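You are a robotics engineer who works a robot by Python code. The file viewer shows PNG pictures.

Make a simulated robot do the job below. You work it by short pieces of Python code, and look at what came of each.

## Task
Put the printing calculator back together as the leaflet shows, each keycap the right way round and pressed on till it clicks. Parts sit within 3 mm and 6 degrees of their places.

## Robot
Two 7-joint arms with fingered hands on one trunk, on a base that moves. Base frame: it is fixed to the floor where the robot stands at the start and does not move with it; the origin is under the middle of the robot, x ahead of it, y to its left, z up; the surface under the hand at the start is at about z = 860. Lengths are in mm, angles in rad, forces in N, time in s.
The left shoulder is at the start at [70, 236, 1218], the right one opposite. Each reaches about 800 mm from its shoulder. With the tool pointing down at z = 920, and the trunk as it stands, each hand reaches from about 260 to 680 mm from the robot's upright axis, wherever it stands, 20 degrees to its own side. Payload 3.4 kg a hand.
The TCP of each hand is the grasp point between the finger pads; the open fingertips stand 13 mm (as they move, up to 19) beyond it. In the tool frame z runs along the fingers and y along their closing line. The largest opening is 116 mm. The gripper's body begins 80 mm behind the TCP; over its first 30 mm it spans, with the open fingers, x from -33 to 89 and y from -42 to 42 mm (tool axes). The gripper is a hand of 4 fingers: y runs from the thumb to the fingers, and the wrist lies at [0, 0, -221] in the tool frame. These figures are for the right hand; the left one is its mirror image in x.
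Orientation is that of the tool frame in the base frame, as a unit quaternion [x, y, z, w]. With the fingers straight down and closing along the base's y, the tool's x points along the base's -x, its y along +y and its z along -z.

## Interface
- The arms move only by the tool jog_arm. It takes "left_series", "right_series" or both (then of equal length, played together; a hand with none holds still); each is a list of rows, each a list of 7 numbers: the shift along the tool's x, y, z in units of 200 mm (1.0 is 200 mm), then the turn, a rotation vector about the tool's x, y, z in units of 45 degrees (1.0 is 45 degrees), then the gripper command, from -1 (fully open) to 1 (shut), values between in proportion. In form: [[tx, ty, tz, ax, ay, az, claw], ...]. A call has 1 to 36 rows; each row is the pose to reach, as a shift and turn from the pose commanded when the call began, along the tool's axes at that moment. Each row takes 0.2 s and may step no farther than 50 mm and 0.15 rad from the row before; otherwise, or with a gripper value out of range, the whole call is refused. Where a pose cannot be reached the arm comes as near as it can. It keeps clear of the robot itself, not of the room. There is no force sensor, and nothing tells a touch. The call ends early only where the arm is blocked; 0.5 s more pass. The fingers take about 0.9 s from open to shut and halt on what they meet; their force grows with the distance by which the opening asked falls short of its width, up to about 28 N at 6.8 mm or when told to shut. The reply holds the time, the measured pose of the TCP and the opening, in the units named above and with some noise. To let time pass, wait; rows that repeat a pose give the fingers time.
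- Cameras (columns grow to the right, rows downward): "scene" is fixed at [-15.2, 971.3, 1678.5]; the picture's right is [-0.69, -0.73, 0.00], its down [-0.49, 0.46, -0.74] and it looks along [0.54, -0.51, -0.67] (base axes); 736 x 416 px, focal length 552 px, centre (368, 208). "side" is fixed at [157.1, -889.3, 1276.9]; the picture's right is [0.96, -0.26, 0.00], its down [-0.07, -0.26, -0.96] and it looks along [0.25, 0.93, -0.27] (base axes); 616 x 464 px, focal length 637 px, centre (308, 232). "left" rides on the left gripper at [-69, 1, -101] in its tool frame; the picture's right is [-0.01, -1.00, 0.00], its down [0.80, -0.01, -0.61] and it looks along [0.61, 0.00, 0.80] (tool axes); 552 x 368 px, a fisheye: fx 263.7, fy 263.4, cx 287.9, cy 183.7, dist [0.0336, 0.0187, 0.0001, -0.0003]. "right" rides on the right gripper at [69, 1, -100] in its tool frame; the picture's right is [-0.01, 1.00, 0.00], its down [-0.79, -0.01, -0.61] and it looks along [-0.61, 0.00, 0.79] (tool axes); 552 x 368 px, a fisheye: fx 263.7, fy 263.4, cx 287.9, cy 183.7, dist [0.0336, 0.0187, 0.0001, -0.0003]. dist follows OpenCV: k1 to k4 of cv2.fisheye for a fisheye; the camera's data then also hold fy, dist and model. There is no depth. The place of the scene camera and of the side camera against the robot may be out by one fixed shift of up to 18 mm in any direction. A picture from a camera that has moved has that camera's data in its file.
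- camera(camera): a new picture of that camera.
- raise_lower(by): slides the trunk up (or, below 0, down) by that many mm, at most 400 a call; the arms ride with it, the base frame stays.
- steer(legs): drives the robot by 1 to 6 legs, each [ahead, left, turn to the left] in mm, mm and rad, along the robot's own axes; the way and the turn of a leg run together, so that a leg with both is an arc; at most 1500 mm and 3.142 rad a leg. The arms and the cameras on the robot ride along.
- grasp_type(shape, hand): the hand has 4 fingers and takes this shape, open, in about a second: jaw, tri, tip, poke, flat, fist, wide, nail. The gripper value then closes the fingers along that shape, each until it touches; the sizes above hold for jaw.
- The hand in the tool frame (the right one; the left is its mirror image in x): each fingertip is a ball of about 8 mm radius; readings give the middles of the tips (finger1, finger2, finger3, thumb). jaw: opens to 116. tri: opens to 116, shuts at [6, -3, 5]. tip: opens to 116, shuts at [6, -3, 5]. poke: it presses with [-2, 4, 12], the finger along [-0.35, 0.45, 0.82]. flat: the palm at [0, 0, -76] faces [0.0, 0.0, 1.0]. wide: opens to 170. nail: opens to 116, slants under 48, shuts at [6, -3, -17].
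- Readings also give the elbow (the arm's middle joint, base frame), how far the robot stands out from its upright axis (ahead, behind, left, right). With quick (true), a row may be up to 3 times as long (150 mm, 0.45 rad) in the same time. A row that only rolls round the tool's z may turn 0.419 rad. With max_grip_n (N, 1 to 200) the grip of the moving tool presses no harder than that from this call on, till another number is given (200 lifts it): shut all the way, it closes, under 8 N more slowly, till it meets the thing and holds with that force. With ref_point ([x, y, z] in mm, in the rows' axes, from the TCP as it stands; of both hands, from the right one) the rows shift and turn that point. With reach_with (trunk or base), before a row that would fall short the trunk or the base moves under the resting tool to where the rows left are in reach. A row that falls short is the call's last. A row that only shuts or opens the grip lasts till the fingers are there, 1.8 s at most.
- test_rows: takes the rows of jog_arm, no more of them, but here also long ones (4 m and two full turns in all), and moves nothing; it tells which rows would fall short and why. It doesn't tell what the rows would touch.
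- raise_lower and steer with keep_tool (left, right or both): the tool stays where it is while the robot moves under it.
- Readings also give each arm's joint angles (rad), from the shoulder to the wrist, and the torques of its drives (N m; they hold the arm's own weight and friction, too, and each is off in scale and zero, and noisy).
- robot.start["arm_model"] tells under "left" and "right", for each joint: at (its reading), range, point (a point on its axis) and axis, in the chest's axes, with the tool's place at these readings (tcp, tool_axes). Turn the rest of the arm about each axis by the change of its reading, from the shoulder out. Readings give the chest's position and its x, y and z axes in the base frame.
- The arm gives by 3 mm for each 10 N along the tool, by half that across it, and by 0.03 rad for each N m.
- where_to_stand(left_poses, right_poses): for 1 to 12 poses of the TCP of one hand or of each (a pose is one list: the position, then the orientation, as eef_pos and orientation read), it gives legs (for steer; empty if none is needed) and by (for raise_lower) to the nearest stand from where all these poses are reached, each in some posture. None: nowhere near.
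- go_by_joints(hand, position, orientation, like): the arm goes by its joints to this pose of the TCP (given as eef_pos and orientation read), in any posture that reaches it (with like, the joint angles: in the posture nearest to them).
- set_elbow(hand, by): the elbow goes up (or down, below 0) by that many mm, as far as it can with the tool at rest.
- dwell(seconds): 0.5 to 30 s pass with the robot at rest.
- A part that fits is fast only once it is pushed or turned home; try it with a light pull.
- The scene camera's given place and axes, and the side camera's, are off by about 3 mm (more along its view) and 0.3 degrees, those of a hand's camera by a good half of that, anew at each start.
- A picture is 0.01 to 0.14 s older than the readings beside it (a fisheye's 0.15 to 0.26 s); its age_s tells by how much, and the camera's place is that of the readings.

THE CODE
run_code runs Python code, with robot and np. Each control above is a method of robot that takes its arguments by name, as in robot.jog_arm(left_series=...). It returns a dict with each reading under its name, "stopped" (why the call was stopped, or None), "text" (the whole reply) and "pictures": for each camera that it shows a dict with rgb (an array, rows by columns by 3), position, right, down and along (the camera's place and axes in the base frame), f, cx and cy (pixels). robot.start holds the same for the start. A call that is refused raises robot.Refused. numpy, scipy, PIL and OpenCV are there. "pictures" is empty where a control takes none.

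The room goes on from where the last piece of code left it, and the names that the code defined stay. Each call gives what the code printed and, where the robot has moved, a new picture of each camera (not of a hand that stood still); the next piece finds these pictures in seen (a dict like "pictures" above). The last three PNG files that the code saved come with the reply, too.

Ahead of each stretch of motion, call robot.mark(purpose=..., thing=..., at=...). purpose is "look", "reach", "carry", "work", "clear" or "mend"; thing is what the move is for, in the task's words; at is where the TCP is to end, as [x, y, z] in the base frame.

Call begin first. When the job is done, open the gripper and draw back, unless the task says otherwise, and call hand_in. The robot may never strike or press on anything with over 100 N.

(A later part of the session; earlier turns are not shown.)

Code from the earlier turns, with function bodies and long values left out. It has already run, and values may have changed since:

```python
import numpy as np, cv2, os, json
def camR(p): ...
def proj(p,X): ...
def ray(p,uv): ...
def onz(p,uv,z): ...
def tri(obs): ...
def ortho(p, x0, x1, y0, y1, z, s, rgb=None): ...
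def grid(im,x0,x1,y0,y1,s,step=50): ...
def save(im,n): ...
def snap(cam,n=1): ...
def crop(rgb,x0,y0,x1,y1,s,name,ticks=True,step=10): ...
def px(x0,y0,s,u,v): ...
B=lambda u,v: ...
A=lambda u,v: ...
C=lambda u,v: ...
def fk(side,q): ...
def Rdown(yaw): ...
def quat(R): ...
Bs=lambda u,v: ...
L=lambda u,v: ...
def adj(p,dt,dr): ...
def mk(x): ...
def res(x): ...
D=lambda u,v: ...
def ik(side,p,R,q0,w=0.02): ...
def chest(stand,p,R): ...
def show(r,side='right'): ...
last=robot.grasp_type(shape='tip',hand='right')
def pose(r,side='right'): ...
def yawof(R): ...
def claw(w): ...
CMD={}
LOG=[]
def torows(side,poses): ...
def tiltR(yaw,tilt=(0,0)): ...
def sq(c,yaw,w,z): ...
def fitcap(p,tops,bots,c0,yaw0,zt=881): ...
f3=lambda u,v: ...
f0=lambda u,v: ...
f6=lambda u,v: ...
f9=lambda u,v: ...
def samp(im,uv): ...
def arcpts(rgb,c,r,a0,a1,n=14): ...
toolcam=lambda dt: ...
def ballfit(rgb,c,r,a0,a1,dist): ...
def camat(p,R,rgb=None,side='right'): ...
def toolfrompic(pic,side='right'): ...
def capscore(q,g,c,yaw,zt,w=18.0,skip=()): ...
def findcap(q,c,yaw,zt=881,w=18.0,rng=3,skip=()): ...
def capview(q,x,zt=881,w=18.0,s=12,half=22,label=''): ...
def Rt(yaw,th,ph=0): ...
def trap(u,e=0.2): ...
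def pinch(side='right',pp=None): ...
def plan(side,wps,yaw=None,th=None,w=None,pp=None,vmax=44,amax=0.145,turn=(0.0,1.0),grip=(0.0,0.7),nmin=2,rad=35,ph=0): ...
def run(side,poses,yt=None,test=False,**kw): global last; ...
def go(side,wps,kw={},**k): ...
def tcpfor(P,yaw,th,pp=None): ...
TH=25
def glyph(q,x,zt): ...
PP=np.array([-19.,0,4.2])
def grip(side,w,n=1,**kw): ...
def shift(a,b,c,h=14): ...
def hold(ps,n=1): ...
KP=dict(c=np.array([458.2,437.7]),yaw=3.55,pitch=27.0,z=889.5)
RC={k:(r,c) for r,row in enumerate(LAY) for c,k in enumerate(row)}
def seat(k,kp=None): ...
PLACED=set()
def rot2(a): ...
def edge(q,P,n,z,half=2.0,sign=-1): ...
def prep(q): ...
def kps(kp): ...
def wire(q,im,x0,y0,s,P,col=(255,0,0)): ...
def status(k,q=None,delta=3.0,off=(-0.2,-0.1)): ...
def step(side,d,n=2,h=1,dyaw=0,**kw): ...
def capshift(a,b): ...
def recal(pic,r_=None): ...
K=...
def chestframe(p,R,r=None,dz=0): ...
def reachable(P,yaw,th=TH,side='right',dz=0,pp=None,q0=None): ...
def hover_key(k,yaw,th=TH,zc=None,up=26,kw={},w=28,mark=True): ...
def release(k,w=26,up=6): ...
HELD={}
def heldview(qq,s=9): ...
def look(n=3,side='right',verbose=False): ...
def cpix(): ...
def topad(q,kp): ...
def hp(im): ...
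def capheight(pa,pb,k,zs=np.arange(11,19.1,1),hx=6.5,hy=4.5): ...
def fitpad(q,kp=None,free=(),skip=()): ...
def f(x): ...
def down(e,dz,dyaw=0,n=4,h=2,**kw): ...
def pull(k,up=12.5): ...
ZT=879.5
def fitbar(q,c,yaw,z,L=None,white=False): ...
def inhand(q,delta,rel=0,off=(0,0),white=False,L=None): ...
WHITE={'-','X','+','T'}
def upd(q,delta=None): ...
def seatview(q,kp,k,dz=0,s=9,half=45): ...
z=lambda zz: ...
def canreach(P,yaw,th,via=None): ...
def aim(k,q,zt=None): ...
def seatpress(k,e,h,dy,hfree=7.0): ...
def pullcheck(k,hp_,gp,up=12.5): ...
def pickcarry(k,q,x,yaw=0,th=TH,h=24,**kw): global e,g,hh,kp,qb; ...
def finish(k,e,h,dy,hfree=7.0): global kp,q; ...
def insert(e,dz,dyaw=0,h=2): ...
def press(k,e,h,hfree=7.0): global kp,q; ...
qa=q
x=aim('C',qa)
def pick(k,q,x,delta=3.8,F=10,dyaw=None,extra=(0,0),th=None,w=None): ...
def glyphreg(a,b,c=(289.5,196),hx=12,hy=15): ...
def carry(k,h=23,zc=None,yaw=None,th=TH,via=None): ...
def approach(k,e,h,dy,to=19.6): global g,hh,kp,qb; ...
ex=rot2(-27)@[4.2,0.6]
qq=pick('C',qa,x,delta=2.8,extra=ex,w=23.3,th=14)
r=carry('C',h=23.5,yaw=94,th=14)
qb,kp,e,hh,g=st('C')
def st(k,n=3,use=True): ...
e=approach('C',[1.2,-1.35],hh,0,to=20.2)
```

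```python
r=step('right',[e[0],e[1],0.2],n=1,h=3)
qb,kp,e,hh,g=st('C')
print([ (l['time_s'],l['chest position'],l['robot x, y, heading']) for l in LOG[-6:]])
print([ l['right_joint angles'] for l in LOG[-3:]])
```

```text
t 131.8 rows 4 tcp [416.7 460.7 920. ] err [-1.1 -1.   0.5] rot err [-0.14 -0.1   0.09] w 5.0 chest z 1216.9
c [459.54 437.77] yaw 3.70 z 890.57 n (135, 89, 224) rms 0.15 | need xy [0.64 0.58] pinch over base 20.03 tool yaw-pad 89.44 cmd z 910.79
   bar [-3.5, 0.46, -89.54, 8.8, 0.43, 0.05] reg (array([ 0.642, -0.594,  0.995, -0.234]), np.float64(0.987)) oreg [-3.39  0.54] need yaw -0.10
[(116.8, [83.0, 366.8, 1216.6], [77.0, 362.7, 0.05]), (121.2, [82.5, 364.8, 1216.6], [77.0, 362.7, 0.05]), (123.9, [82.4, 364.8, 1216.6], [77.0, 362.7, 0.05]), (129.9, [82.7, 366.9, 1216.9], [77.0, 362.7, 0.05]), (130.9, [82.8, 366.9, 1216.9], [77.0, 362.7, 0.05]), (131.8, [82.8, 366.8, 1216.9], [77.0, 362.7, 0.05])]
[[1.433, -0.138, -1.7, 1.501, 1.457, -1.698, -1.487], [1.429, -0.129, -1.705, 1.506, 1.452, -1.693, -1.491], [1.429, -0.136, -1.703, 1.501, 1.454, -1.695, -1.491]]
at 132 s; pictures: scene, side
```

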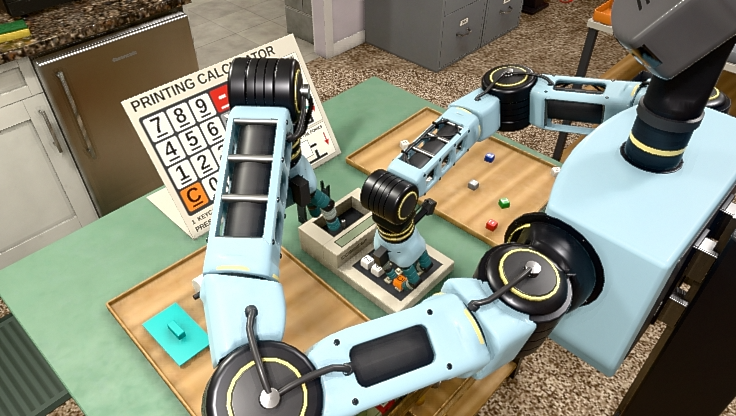

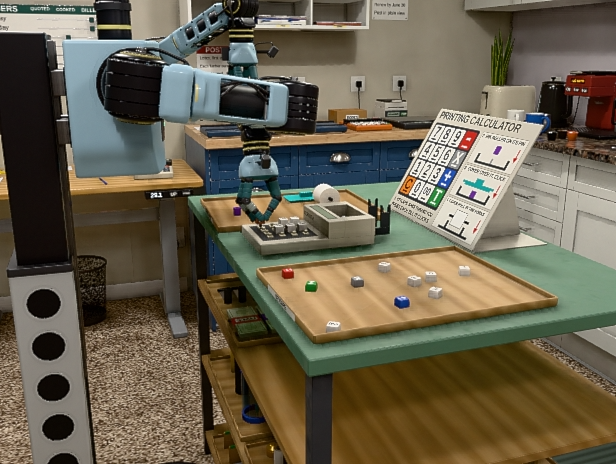

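```python
robot.mark(purpose='work',thing='keycap C',at=[round(float(v),1) for v in CMD['right']['p']+[0.5,0.6,-12]])
r=insert([0.45,0.65],-5.3); print(r['right_joint torques'])
qb,kp,e,hh,g=st('C'); save(seatview(qb,kp,'C',dz=hh+2-15,s=11,half=33),'a.png')
prev=None
for l in LOG:
    p=np.array(l['right_eef_pos']); Cx=np.array(l['chest axes']).T; o_=np.array(l['chest position'])
    if prev is not None and np.linalg.norm(p-prev[0])>100:
        loc=Cx.T@(p-o_); d=p-(prev[1]@loc+prev[2]); print(l['time_s'],'chest effect',d.round(1),'err',(p-l['cmd']['p']).round(1),end=' ')
        nxt=LOG[[id(a) for a in LOG].index(id(l))+1]; print('next err',(np.array(nxt['right_eef_pos'])-nxt['cmd']['p']).round(1))
    prev=(p,Cx,o_)
```

```text
t 133.1 rows 6 tcp [417.6 461.4 914.6] err [-0.6 -0.9  0.4] rot err [-0.22 -0.19  0.02] w 5.0 chest z 1216.9
[12.36, -0.8, 5.29, 2.24, -0.04, 0.05, 0.07]
c [459.11 436.97] yaw 3.74 z 890.17 n (136, 78, 215) rms 0.14 | need xy [-0.54 -0.94] pinch over base 15.16 tool yaw-pad 89.38 cmd z 905.49
   bar [-3.41, 0.47, -89.56, 8.69, 0.45, 0.05] reg (array([ 0.654, -0.485,  0.993, -0.172]), np.float64(0.989)) oreg [-3.33  0.55] need yaw 0.01
26.4 chest effect [0.7 0.4 1.3] err [-0.1 -0.6  0.5] next err [-0.7 -0.1 -0.1]
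37.1 chest effect [ 0.1 -2.4 -2.1] err [-1.3 -2.3  3.1] next err [-0.6  1.1  2.5]
51.9 chest effect [ 0.8  1.1 -0.8] err [-1.  -1.4 -0.2] next err [-2.  -1.6  2.3]
62.4 chest effect [ 0.9 -1.   0.7] err [ 0.1 -0.8  1.5] next err [-1.1 -1.2  2.3]
72.5 chest effect [ 1.3 -0.3  0.1] err [-1.1 -0.6  1.7] next err [-1.3  0.3  3.9]
86.1 chest effect [ 0.6 -1.5 -4.7] err [-0.6 -0.8  1.8] next err [-0.5  0.1  2.2]
93.5 chest effect [-0.  1.  3.] err [-0.6 -0.9 -1. ] next err [-0.9 -0.5  2.5]
101.0 chest effect [ 2.  -2.7 -2.7] err [0.9 0.3 2.5] next err [-1.2 -1.7  1.7]
109.1 chest effect [-0.   0.6  0.4] err [ 0.4  0.7 -0.3] next err [-1.5 -1.2  4.3]
121.2 chest effect [-0.3 -1.5 -0.3] err [-2.1 -0.6  0.9] next err [-2.1 -0.   1.8]
129.9 chest effect [ 0.1  1.6 -0.1] err [-0.5  0.8  1.3] next err [-0.5 -0.6 -1. ]
at 133 s; pictures: scene, right, side, a.png
```

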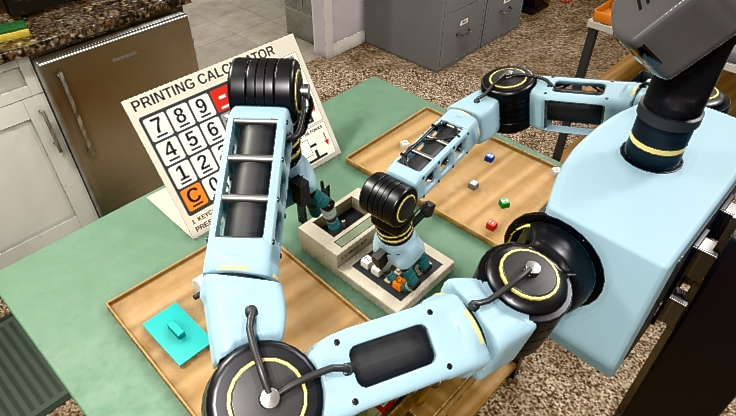

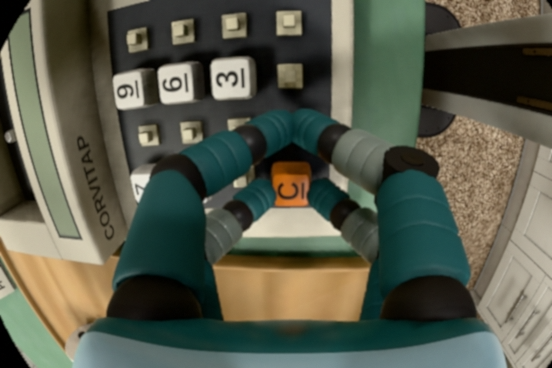

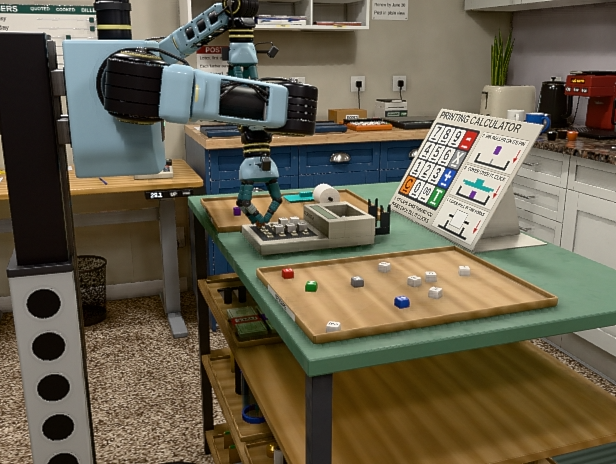

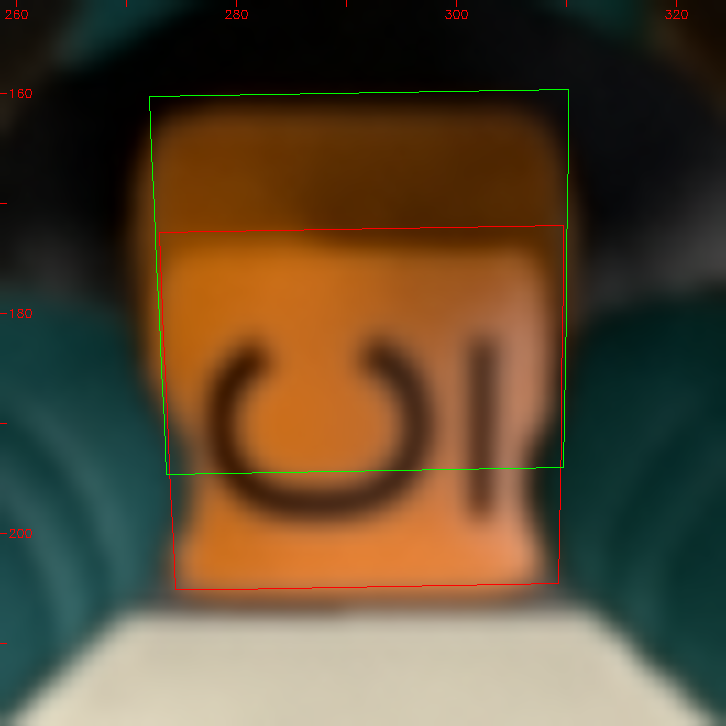

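```python
print([l['right_joint torques'] for l in LOG[-4:]])
p0=pinch(); c=CMD['right']; E=np.array([-0.5,-0.85,0])
r=run('right',[(c['p']+E+[0,0,z],c['R'],c['c']) for z in(-0.2,-0.7,-1.5,-1.5,-1.5)]); print(r['right_joint torques'])
qb,kp,e,hh,g=st('C'); save(seatview(qb,kp,'C',dz=hh+2-15,s=11,half=33),'a.png')
```

```text
[[12.74, -0.12, 5.02, 2.35, 0.06, 0.1, 0.12], [12.91, -0.45, 5.53, 2.07, 0.06, 0.05, 0.15], [13.56, -1.08, 5.56, 1.43, 0.12, -0.06, 0.1], [12.36, -0.8, 5.29, 2.24, -0.04, 0.05, 0.07]]
t 134.2 rows 5 tcp [417.4 461.2 913.1] err [-0.3 -0.3  0.4] rot err [-0.22 -0.19  0.02] w 5.0 chest z 1216.9
[12.29, -0.9, 5.34, 1.66, 0.06, 0.03, 0.09]
c [459.93 437.04] yaw 3.66 z 890.29 n (132, 86, 219) rms 0.13 | need xy [ 0.15 -0.15] pinch over base 13.70 tool yaw-pad 89.42 cmd z 903.99
   bar [-3.5, 0.37, -89.33, 8.7, 0.38, 0.08] reg (array([ 0.449, -0.54 ,  0.994, -0.5  ]), np.float64(0.989)) oreg [-3.36  0.44] need yaw -0.48
at 134 s; pictures: scene, side, a.png
```

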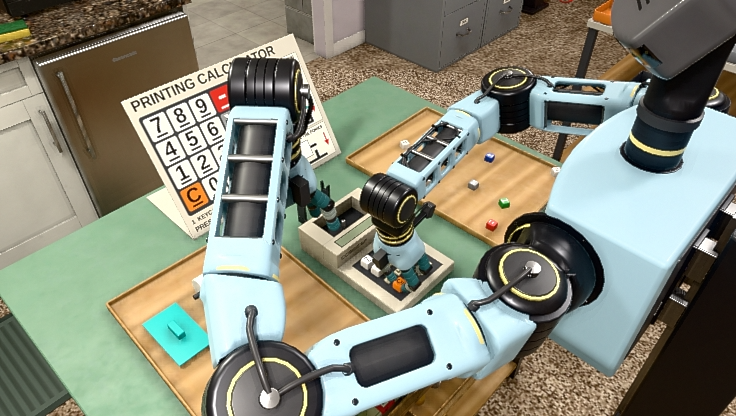

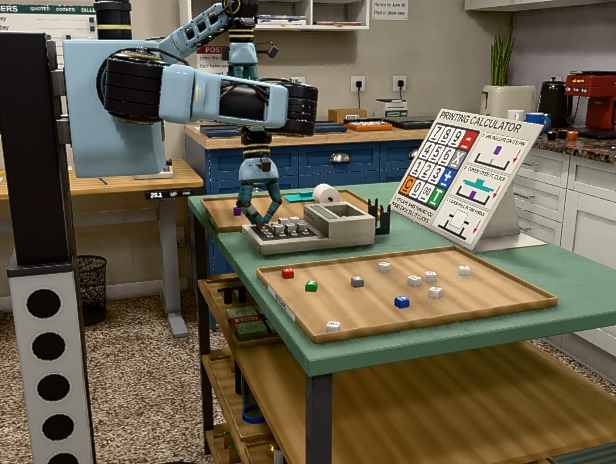

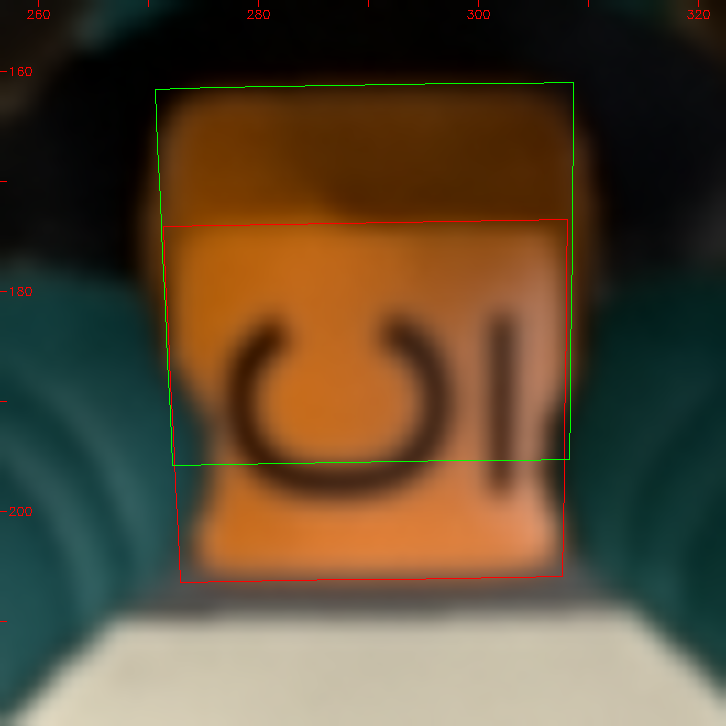

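```python
press('C',[0,0],hh,hfree=7.3)
```

```text
t 135.3 rows 4 tcp [417.1 461.2 909.1] err [-0.6 -0.3  2.8] rot err [-0.04 -0.19  0.01] w 5.0 chest z 1216.9
   torques [11.12, 0.09, 3.82, 2.72, 0.25, 0.25, 0.18]
c [459.15 437.26] yaw 3.71 z 890.82 n (131, 79, 214) rms 0.13 | need xy [-0.16 -0.34] pinch over base 8.66 tool yaw-pad 89.38 cmd z 897.59
   bar [-3.27, 0.46, -89.52, 8.87, 0.44, 0.04] reg (array([ 0.577, -0.115,  0.999, -0.312]), np.float64(0.989)) oreg [-3.13  0.51] need yaw -0.44
t 136.9 rows 5 tcp [418.  461.5 919.9] err [0.3 0.  1.1] rot err [-0.22 -0.19  0.02] w 2.9 chest z 1216.9
    [[-19.7, 14.2, 4.2], [-18.3, -13.4, 3.9]] 12.88
   pull: hand rose 11.0, cap rose 4.7 (3 to 4 = key travel), fit 0.96; bar vs seat [ 95.8   -3.52 -48.17   0.    -1.69   0.  ]
at 137 s; pictures: scene, right, side, a.png
```

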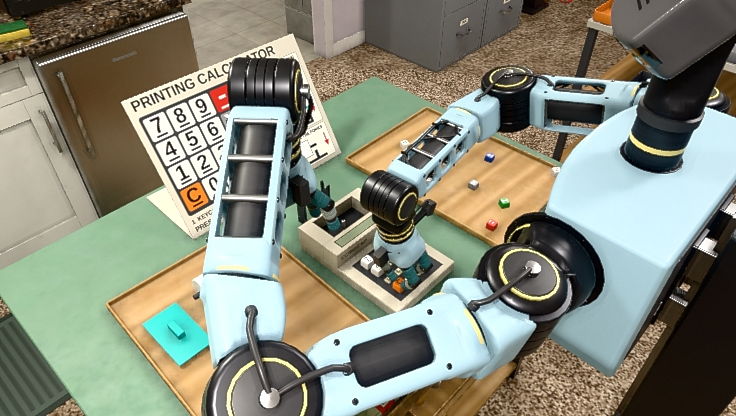

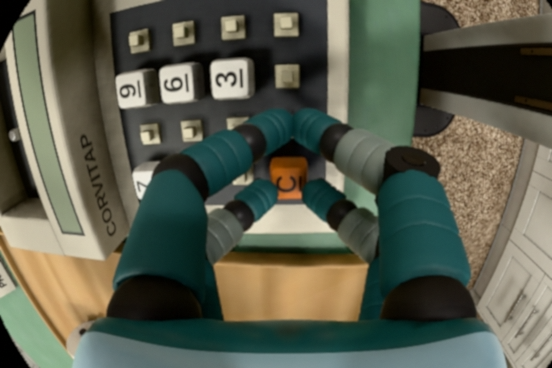

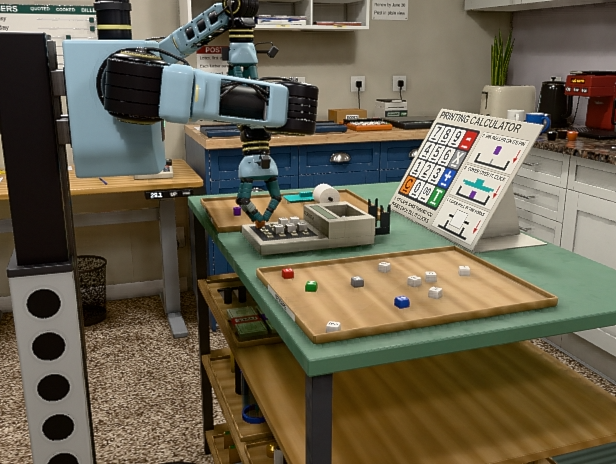

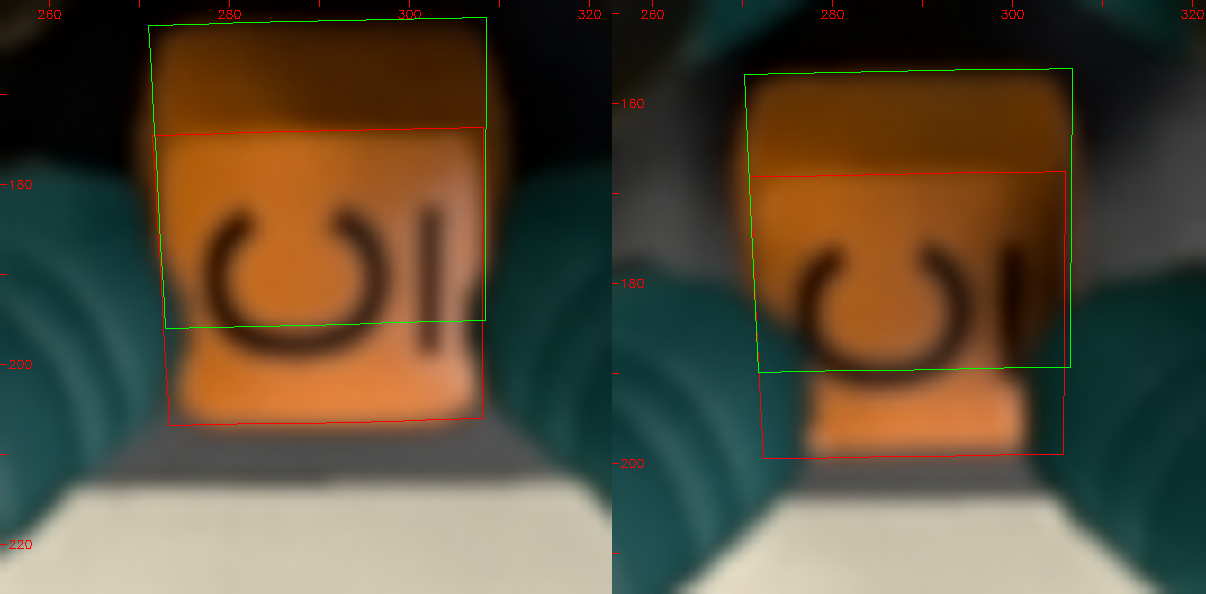

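```python
PLACED.add('C')
def sink(dz,side='right'):
    c=CMD[side]; return run(side,[(c['p']-[0,0,dz*f],c['R'],c['c']) for f in(.55,.9,1,1,1)])
def hover_key(k,yaw,th=TH,zc=None,up=20,kw={},w=28,extra=(0,0),via=None):
    v=K[k]; p0=pinch(); T=np.array([v[0]+extra[0],v[1]+extra[1],ZT+up]); d=T[:2]-p0[:2]; u=d/np.linalg.norm(d)
    zc=zc or (950 if max(p0[0],T[0])>520 else 938)
    robot.mark(purpose='reach',thing='keycap '+k,at=tcpfor([T[0],T[1],ZT-3],yaw,th))
    ps,yt=plan('right',[[p0[0],p0[1],zc]]+(via or [])+[[*(T[:2]-u*20),max(zc-10,T[2]+25)],T+[0,0,9]],yaw=yaw,th=th,w=w,turn=(0.08,0.97),grip=(0,0.12),rad=45)
    t=run('right',ps,yt,test=True)
    if 'every row is in reach' not in t: print('NOT MOVED:',t); return None
    run('right',ps,yt,**kw); return sink(9)
def carry(k,h=23,zc=None,yaw=None,th=TH,via=None):
    c=CMD['right']; p0=pinch(); y=KP['yaw']-HELD['rel']
    y=y+360*round(((0 if yaw is None else yaw)-y)/360)
    s=seat(k)-rot2(y)@HELD['off']+[0.8,0.6]; T=np.array([*s,889.8+h]); d=T[:2]-p0[:2]; u=d/np.linalg.norm(d)
    zc=zc or (953 if max(p0[0],T[0])>520 else 940)
    robot.mark(purpose='carry',thing='keycap '+k,at=tcpfor([*s,902],y,th))
    ps,yt=plan('right',[[p0[0],p0[1],zc-8]]+(via or [])+[[*(T[:2]-u*4),zc+4],T+[0,0,11]],yaw=y,th=th,turn=(0.1,0.93),rad=28)
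    t=run('right',ps,yt,test=True)
    if 'every row is in reach' not in t: print('NOT MOVED:',t); return None
    run('right',ps,yt); return sink(11)
r=hover_key('X',0,kw=dict(max_grip_n=10),zc=948)
q=look(3); qa=q; x=aim('X',q)
save(capview(q,x,zt=ZT,s=6,half=60,w=17.7),'a.png')
```

```text
t 141.2 rows 15 tcp [509.  126.2 922.2] err [0.4 0.2 1.9] rot err [ 0.25 -0.18  0.06] w 27.7 chest z 1214.4
t 142.3 rows 5 tcp [507.7 125.9 912.3] err [-0.9 -0.1  1. ] rot err [ 0.16 -0.04  0.2 ] w 27.7 chest z 1214.4
X edges [523.1  123.42 -86.8 ] bar [523.21 125.06 -84.68   9.03   0.69   0.02] pinch [523.   126.13 899.95] tool yaw 0.17
at 142 s; pictures: scene, right, side, a.png
```

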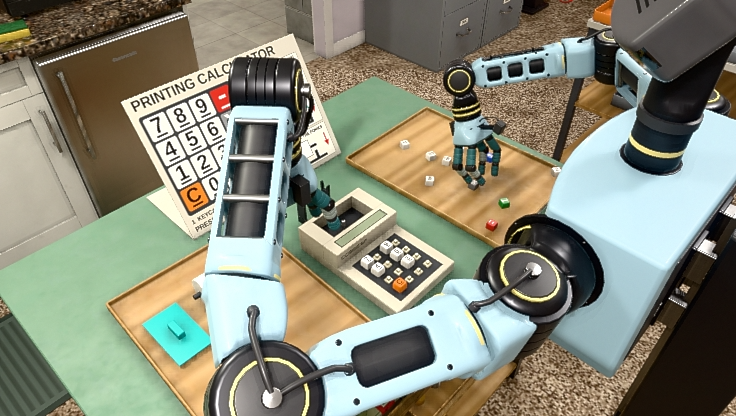

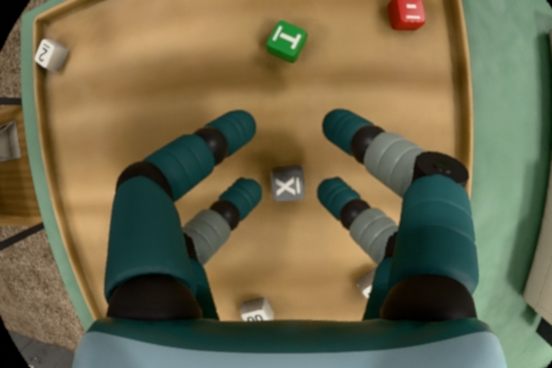

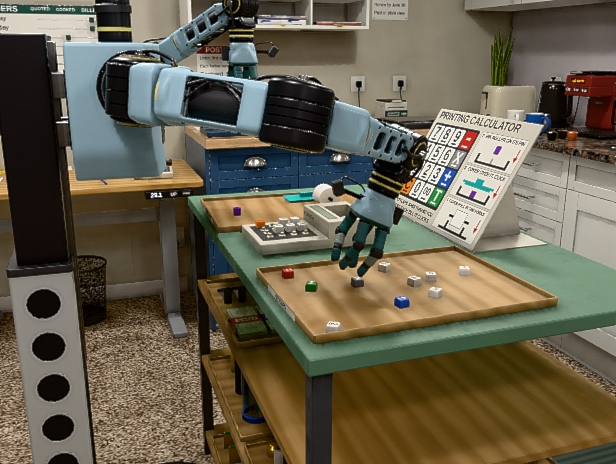

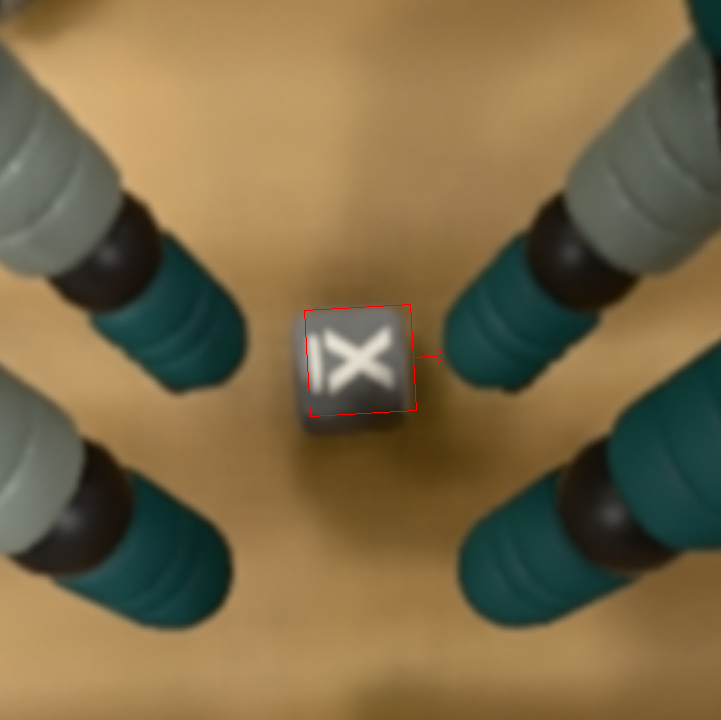

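```python
def pickcarry(k,q,x,yaw=0,th=TH,h=23.5,dhold=None,zc=None,**kw):
    global qb,kp,e,hh,g
    qq=pick(k,q,x,**kw); v0=heldview(qq); HELD['dpick']=HELD['delta']
    if not HELD['ok']: print('CHECK THE GRIP'); save(v0,'a.png'); return False
    r=carry(k,h=h,th=th,yaw=yaw,zc=zc)
    if r is None: return False
    print(r['right_fingertips'][1:3]); HELD['delta']-=0.5
    qb,kp,e,hh,g=st(k); save(np.hstack([v0,heldview(qb)]),'a.png'); return True
x=np.array([523.2,125.06,-85.2]); K['X']=tuple(x)
pickcarry('X',qa,x,yaw=94,delta=3.7,zc=950)
```

```text
t 145.2 rows 6 tcp [508.7 121.8 888.6] err [-0.1 -1.9  1.4] rot err [-0.23 -0.28  0.12] w 4.2 chest z 1214.4
[[19.1, 6.4, 4.4], [-19.1, 15.6, 4.5], [-19.5, -14.9, 5.1], [18.6, -5.8, 3.9]]
held X pinch [523.93 124.1  876.49] delta 3.0 off [-0.45  0.3 ] rel yaw -91.1 bar [9.12 0.66 0.02] edges-bar [-1.04  1.77  0.78]
t 149.2 rows 15 tcp [476.2 384.1 935.1] err [-0.7  0.7 -1. ] rot err [-0.09 -0.35  0.04] w 4.2 chest z 1211.4
t 150.3 rows 5 tcp [476.9 383.4 925.1] err [-0. -0. -0.] rot err [-0.09 -0.35  0.04] w 4.2 chest z 1211.4
[[-19.1, 15.6, 4.5], [-19.7, -14.2, 5.2]]
c [459.16 437.26] yaw 3.86 z 890.86 n (82, 46, 133) rms 0.18 | need xy [ 0.39 -0.5 ] pinch over base 22.37 tool yaw-pad 90.84 cmd z 913.30
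   bar [-0.41, 0.42, -89.6, 8.86, 0.65, 0.03] reg (array([ 0.452, -0.258,  1.002, -0.412]), np.float64(0.982)) oreg [-0.44  0.52] need yaw -0.58
at 150 s; pictures: scene, right, side, a.png
```

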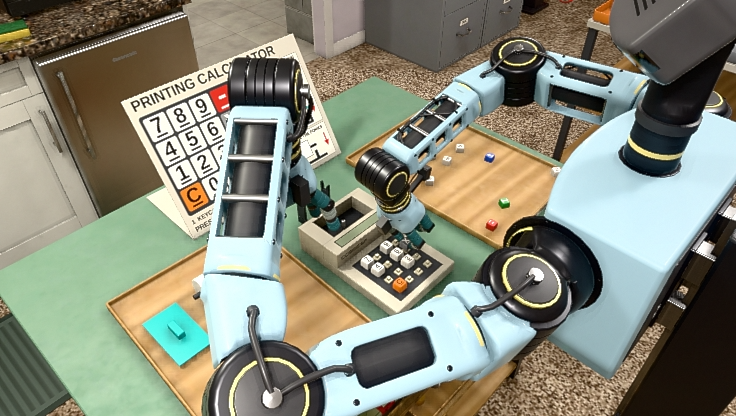

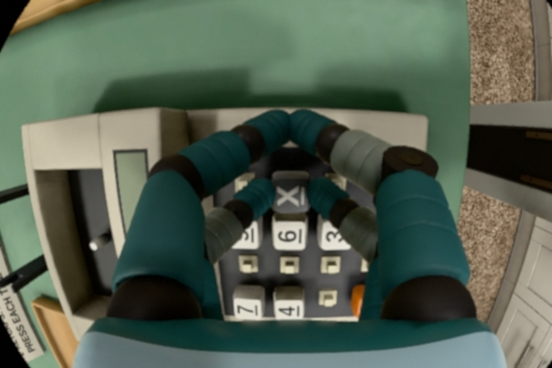

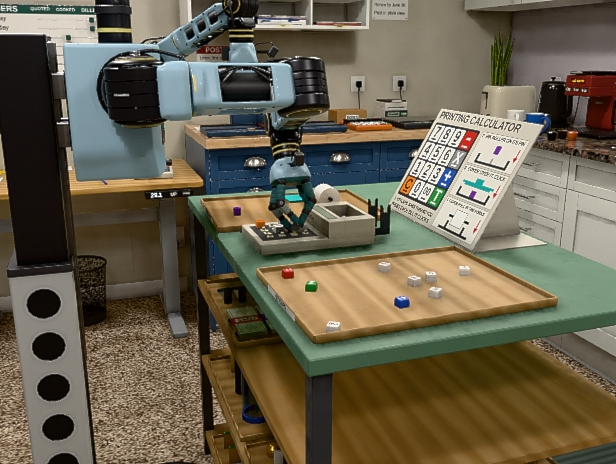

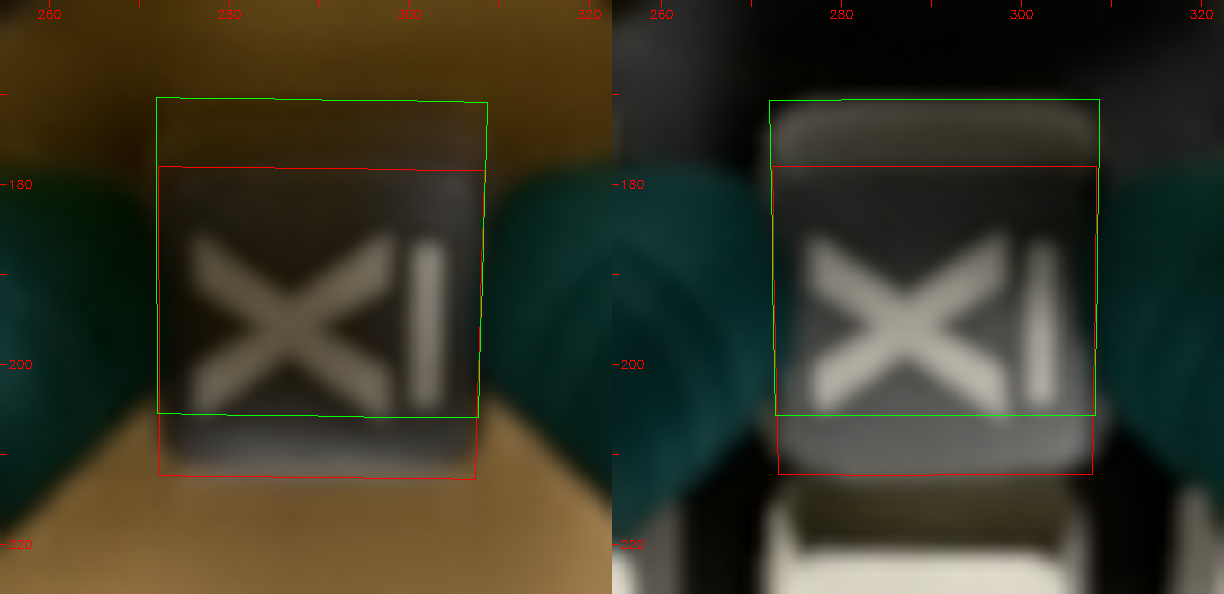

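```python
def loc(k): return np.array([1.5-RC[k][0],1.5-RC[k][1]])*27
def barcheck(q,kp,verbose=True):
    pp_=topad(q,kp); out={}
    for k in sorted(PLACED):
        try: b=fitbar(pp_,loc(k),0,15.1,white=k in WHITE)
        except Exception: continue
        d=b[:2]-loc(k)
        if b[5]<0.06 and abs(b[3]-8.93)<0.45 and np.abs(d).max()<1.5 and abs(b[2])<5: out[k]=np.r_[d,b[2],b[3]].round(2)
    if verbose: print('   fitted caps vs grid',{k:v.tolist() for k,v in out.items()})
    return out
barcheck(qb,kp)
im=crop(qb['rgb'],170,100,420,330,5,None)
for u in kp['U']: cv2.circle(im,tuple(((u-[170,100]+.5)*5-.5).round().astype(int).tolist()),1,(255,0,0),-1)
save(im,'a.png')
```

```text
fitted caps vs grid {'4': [0.11, -0.37, 0.65, 8.68], '6': [0.07, -0.39, -0.85, 8.8], '7': [0.13, -0.35, -0.84, 8.71]}
at 150 s; pictures: a.png
```

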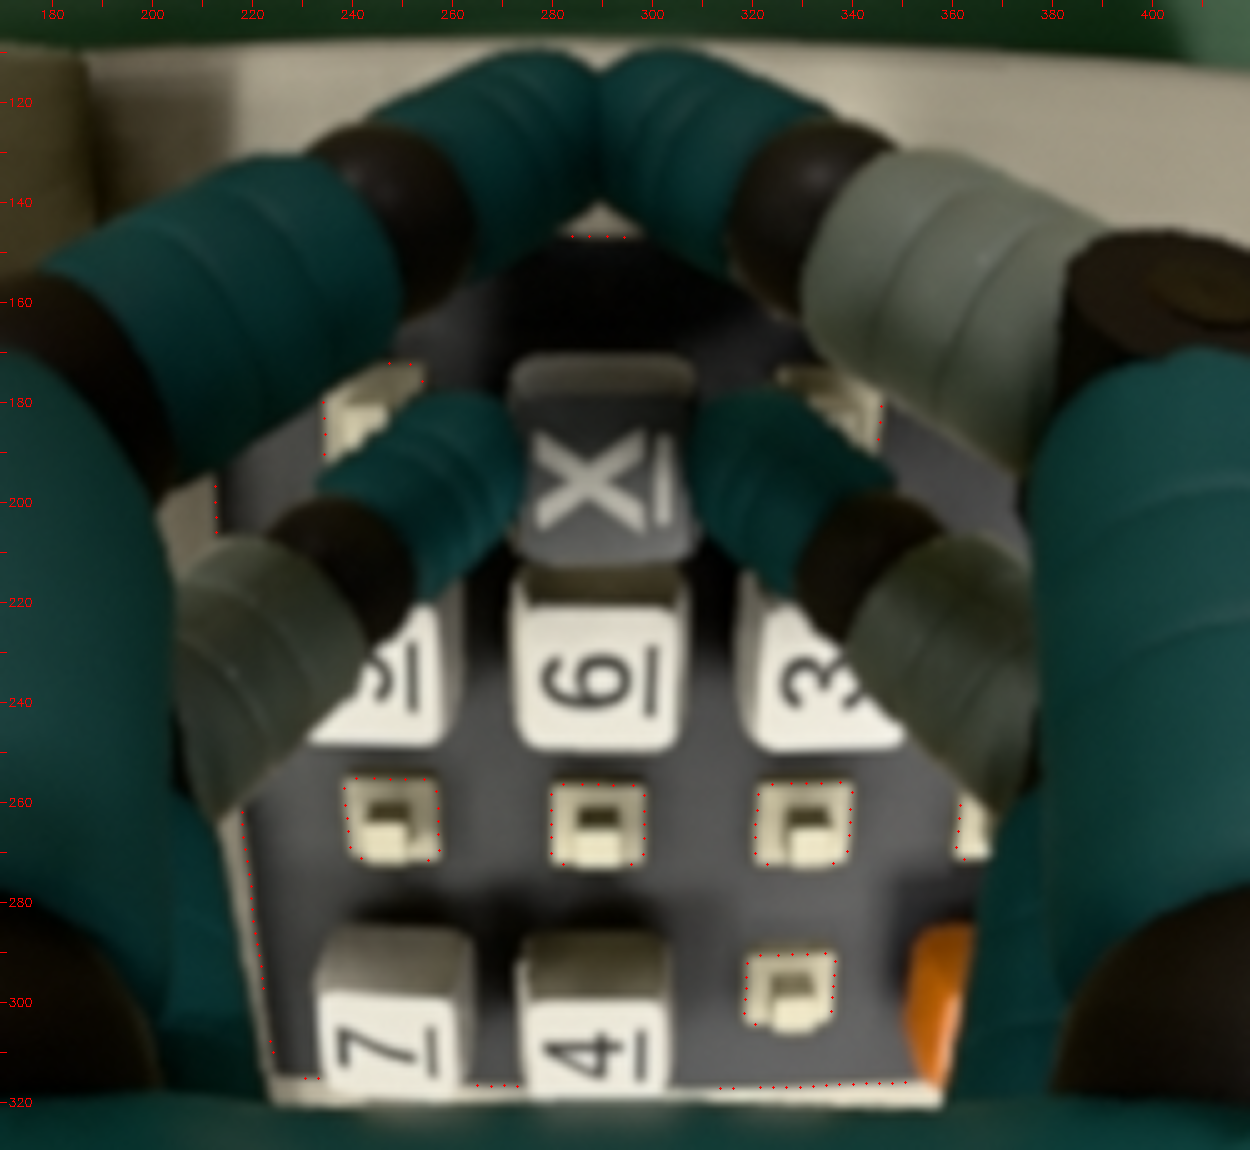

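```python
def refine(q,kp,e):
    bc=barcheck(q,kp)
    if bc:
        d=np.median([v[:2] for v in bc.values()],0); e=e+0.6*rot2(kp['yaw'])@d
    print('   need',e.round(2)); return e
e=approach('X',[0.45,-0.75],hh,-0.4,to=19.7); e=refine(qb,kp,e)
save(seatview(qb,kp,'X',dz=hh+HELD['delta']-15,s=11,half=33),'a.png')
```

```text
t 151.4 rows 5 tcp [475.8 381.9 923.7] err [-1.5 -0.8  1.2] rot err [-0.25 -0.35  0.44] w 4.2 chest z 1211.4
c [459.32 436.19] yaw 3.90 z 890.62 n (85, 20, 115) rms 0.18 | need xy [ 0.67 -0.01] pinch over base 20.29 tool yaw-pad 90.88 cmd z 910.63
   bar [-0.4, 0.42, -89.34, 8.86, 0.65, 0.04] reg (array([ 0.44 , -0.263,  1.004, -0.407]), np.float64(0.98)) oreg [-0.45  0.52] need yaw -0.73
   fitted caps vs grid {'6': [0.02, -0.32, 0.29, 8.8]}
   need [ 0.69 -0.21]
at 151 s; pictures: scene, side, a.png
```

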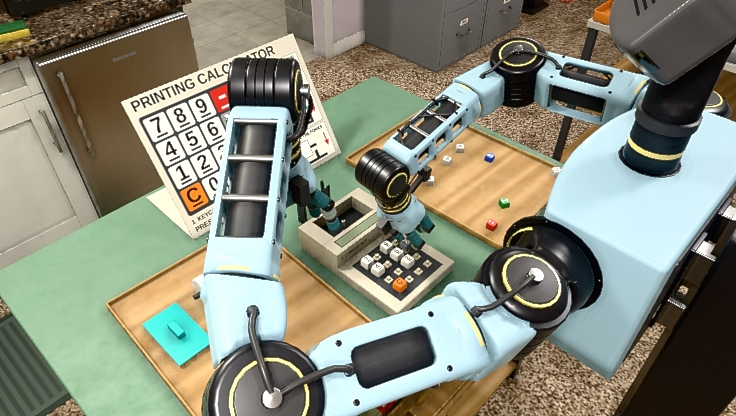

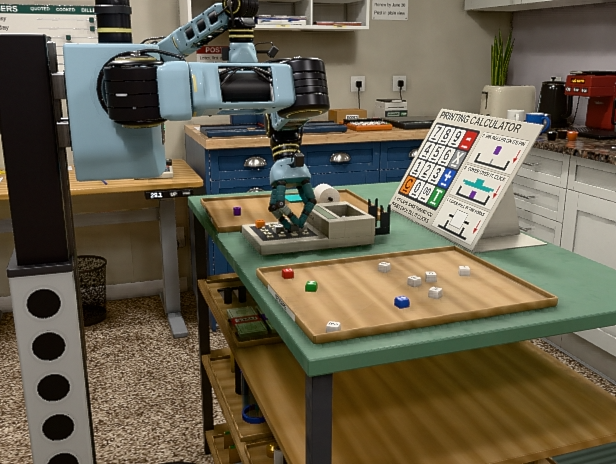

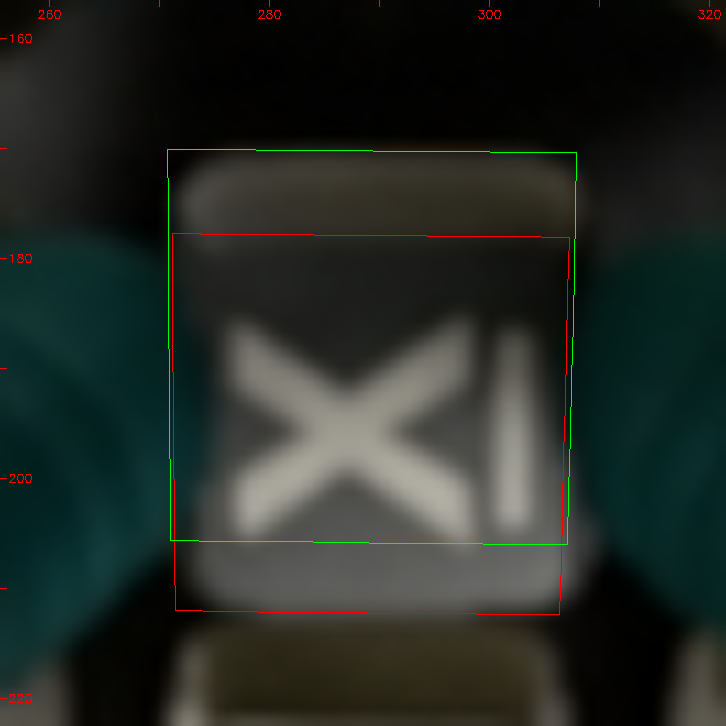

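```python
def seatit(k,e,h,dy=0,hin=14.3,hfree=7.0):
    global qb,kp,hh,g
    robot.mark(purpose='work',thing='keycap '+k,at=[round(float(v),1) for v in CMD['right']['p']+[e[0],e[1],hfree-h]])
    g0=g.copy(); insert(e,hin-h,dyaw=dy,h=1); print('   torques',last['right_joint torques'])
    qb,kp,e2,hh,g=st(k); e2=refine(qb,kp,e2)
    if np.abs(e2).max()<0.8 and np.abs(g[:2]-g0[:2]).max()<0.5 and hh<hin+1.3:
        press(k,e2*0.5,hh,hfree=hfree); return None
    print('NOT PRESSED'); save(seatview(qb,kp,k,dz=hh+HELD['delta']-15,s=11,half=33),'a.png'); return e2
e=seatit('X',[0.5,-0.2],hh)
```

```text
t 152.8 rows 5 tcp [477.6 382.5 916.7] err [-0.2  0.   0.2] rot err [-0.09 -0.35  0.44] w 4.2 chest z 1213.0
   torques [13.77, 0.4, 4.92, -0.21, -0.15, -0.08, 0.11]
c [459.38 437.65] yaw 3.72 z 889.80 n (81, 10, 100) rms 0.15 | need xy [-0.28  0.54] pinch over base 14.37 tool yaw-pad 91.01 cmd z 904.64
   bar [-0.44, 0.43, -89.49, 8.97, 0.66, 0.03] reg (array([ 0.46 , -0.291,  1.004, -0.437]), np.float64(0.98)) oreg [-0.46  0.53] need yaw -0.82
   fitted caps vs grid {'6': [0.09, -0.49, -0.38, 8.74], '9': [0.01, -0.52, -0.65, 8.72]}
   need [-0.23  0.24]
t 153.7 rows 4 tcp [476.1 383.6 913. ] err [-1.5  1.   3.9] rot err [-0.07 -0.4   0.2 ] w 4.2 chest z 1213.1
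   torques [11.17, -0.01, 4.7, 0.4, -0.04, 0.74, 0.14]
c [459.33 437.67] yaw 3.60 z 891.93 n (78, 6, 90) rms 0.15 | need xy [ 0.02 -0.15] pinch over base 8.19 tool yaw-pad 90.99 cmd z 897.27
   bar [-0.55, 0.38, -89.8, 9.07, 0.68, 0.03] reg (array([ 0.203, -0.393,  1.005, -0.452]), np.float64(0.975)) oreg [-0.51  0.4 ] need yaw -0.80
t 155.1 rows 5 tcp [476.8 383.1 923.8] err [-0.8  0.5  2.2] rot err [-0.09 -0.23  0.25] w 4.3 chest z 1213.0
    [[-19.7, 13.3, 3.9], [-19.4, -11.6, 3.4]] 14.1
   pull: hand rose 10.9, cap rose -6.2 (3 to 4 = key travel), fit 0.93; bar vs seat [ 0.92 -0.68 -4.07  9.83  1.22  0.03]
at 155 s; pictures: scene, side, a.png
```

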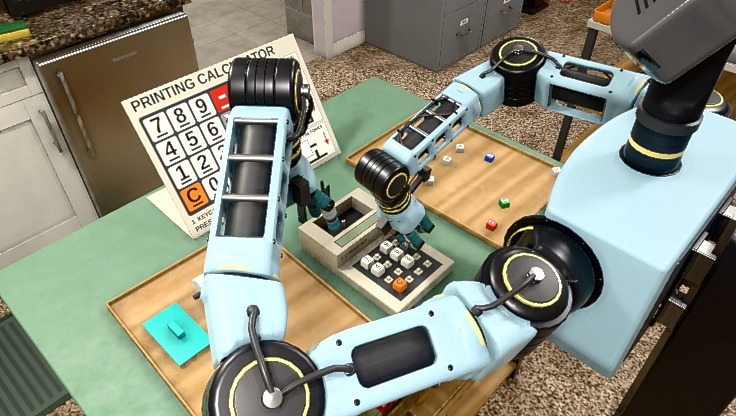

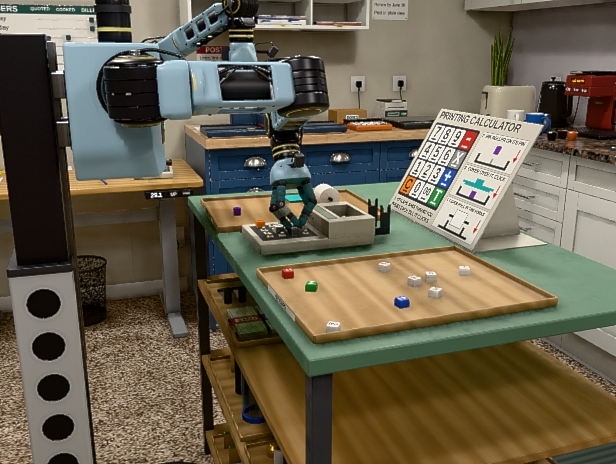

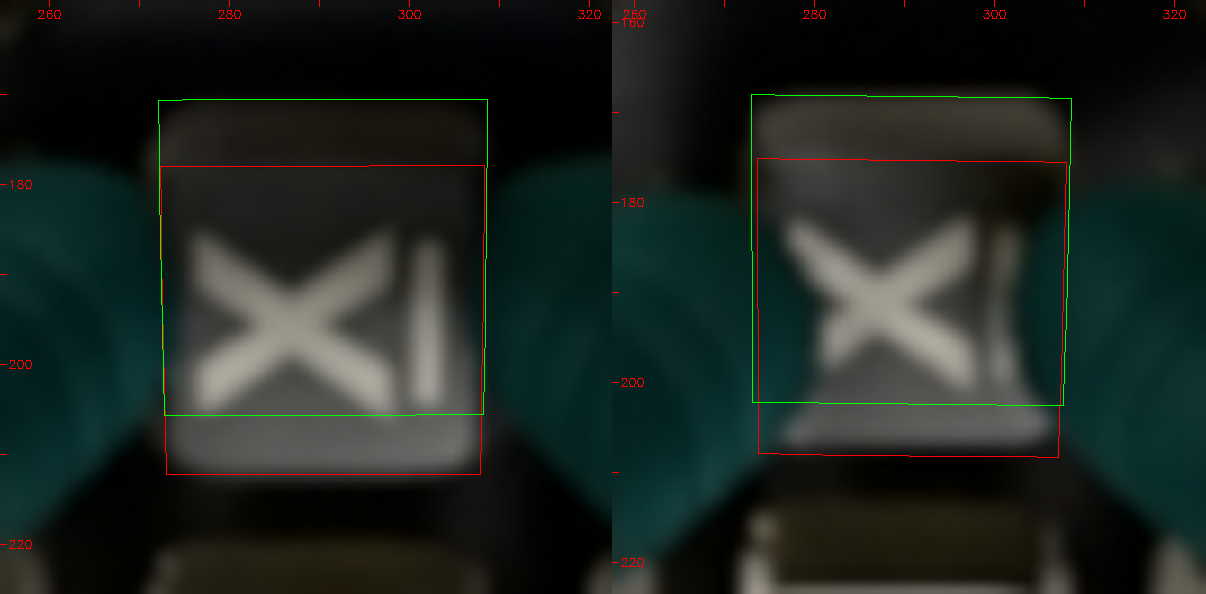

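```python
PLACED.add('X'); K['5']=(635.5,39.5,46)
print(reachable([635.5,39.5,876],-44,27),reachable([*seat('5'),899],-86,27))
r=hover_key('5',-44,th=27,kw=dict(max_grip_n=10),zc=952)
q=look(3); qa=q; x=aim('5',q)
save(capview(q,x,zt=ZT,s=6,half=60,w=17.7),'a.png')
```

```text
(array([ 1.33,  0.61, -1.57,  0.55,  1.91, -1.68, -0.83]), np.float64(0.0), 571) (array([ 1.36,  0.38, -1.68,  1.79,  1.43, -0.97,  1.38]), np.float64(0.0), 406)
t 160.5 rows 21 tcp [625.6  49.5 922.2] err [ 0.9 -0.4  1.3] rot err [-0.02 -0.09  0.3 ] w 27.7 chest z 1216.0
t 161.5 rows 5 tcp [625.   48.8 914. ] err [ 0.3 -1.1  2.1] rot err [-0.02 -0.09  0.3 ] w 27.7 chest z 1216.0
5 edges [635.64  38.42  40.67] bar [635.9   38.41  40.46   9.15   0.53   0.02] pinch [635.62  38.66 900.47] tool yaw -43.60
at 162 s; pictures: scene, right, side, a.png
```

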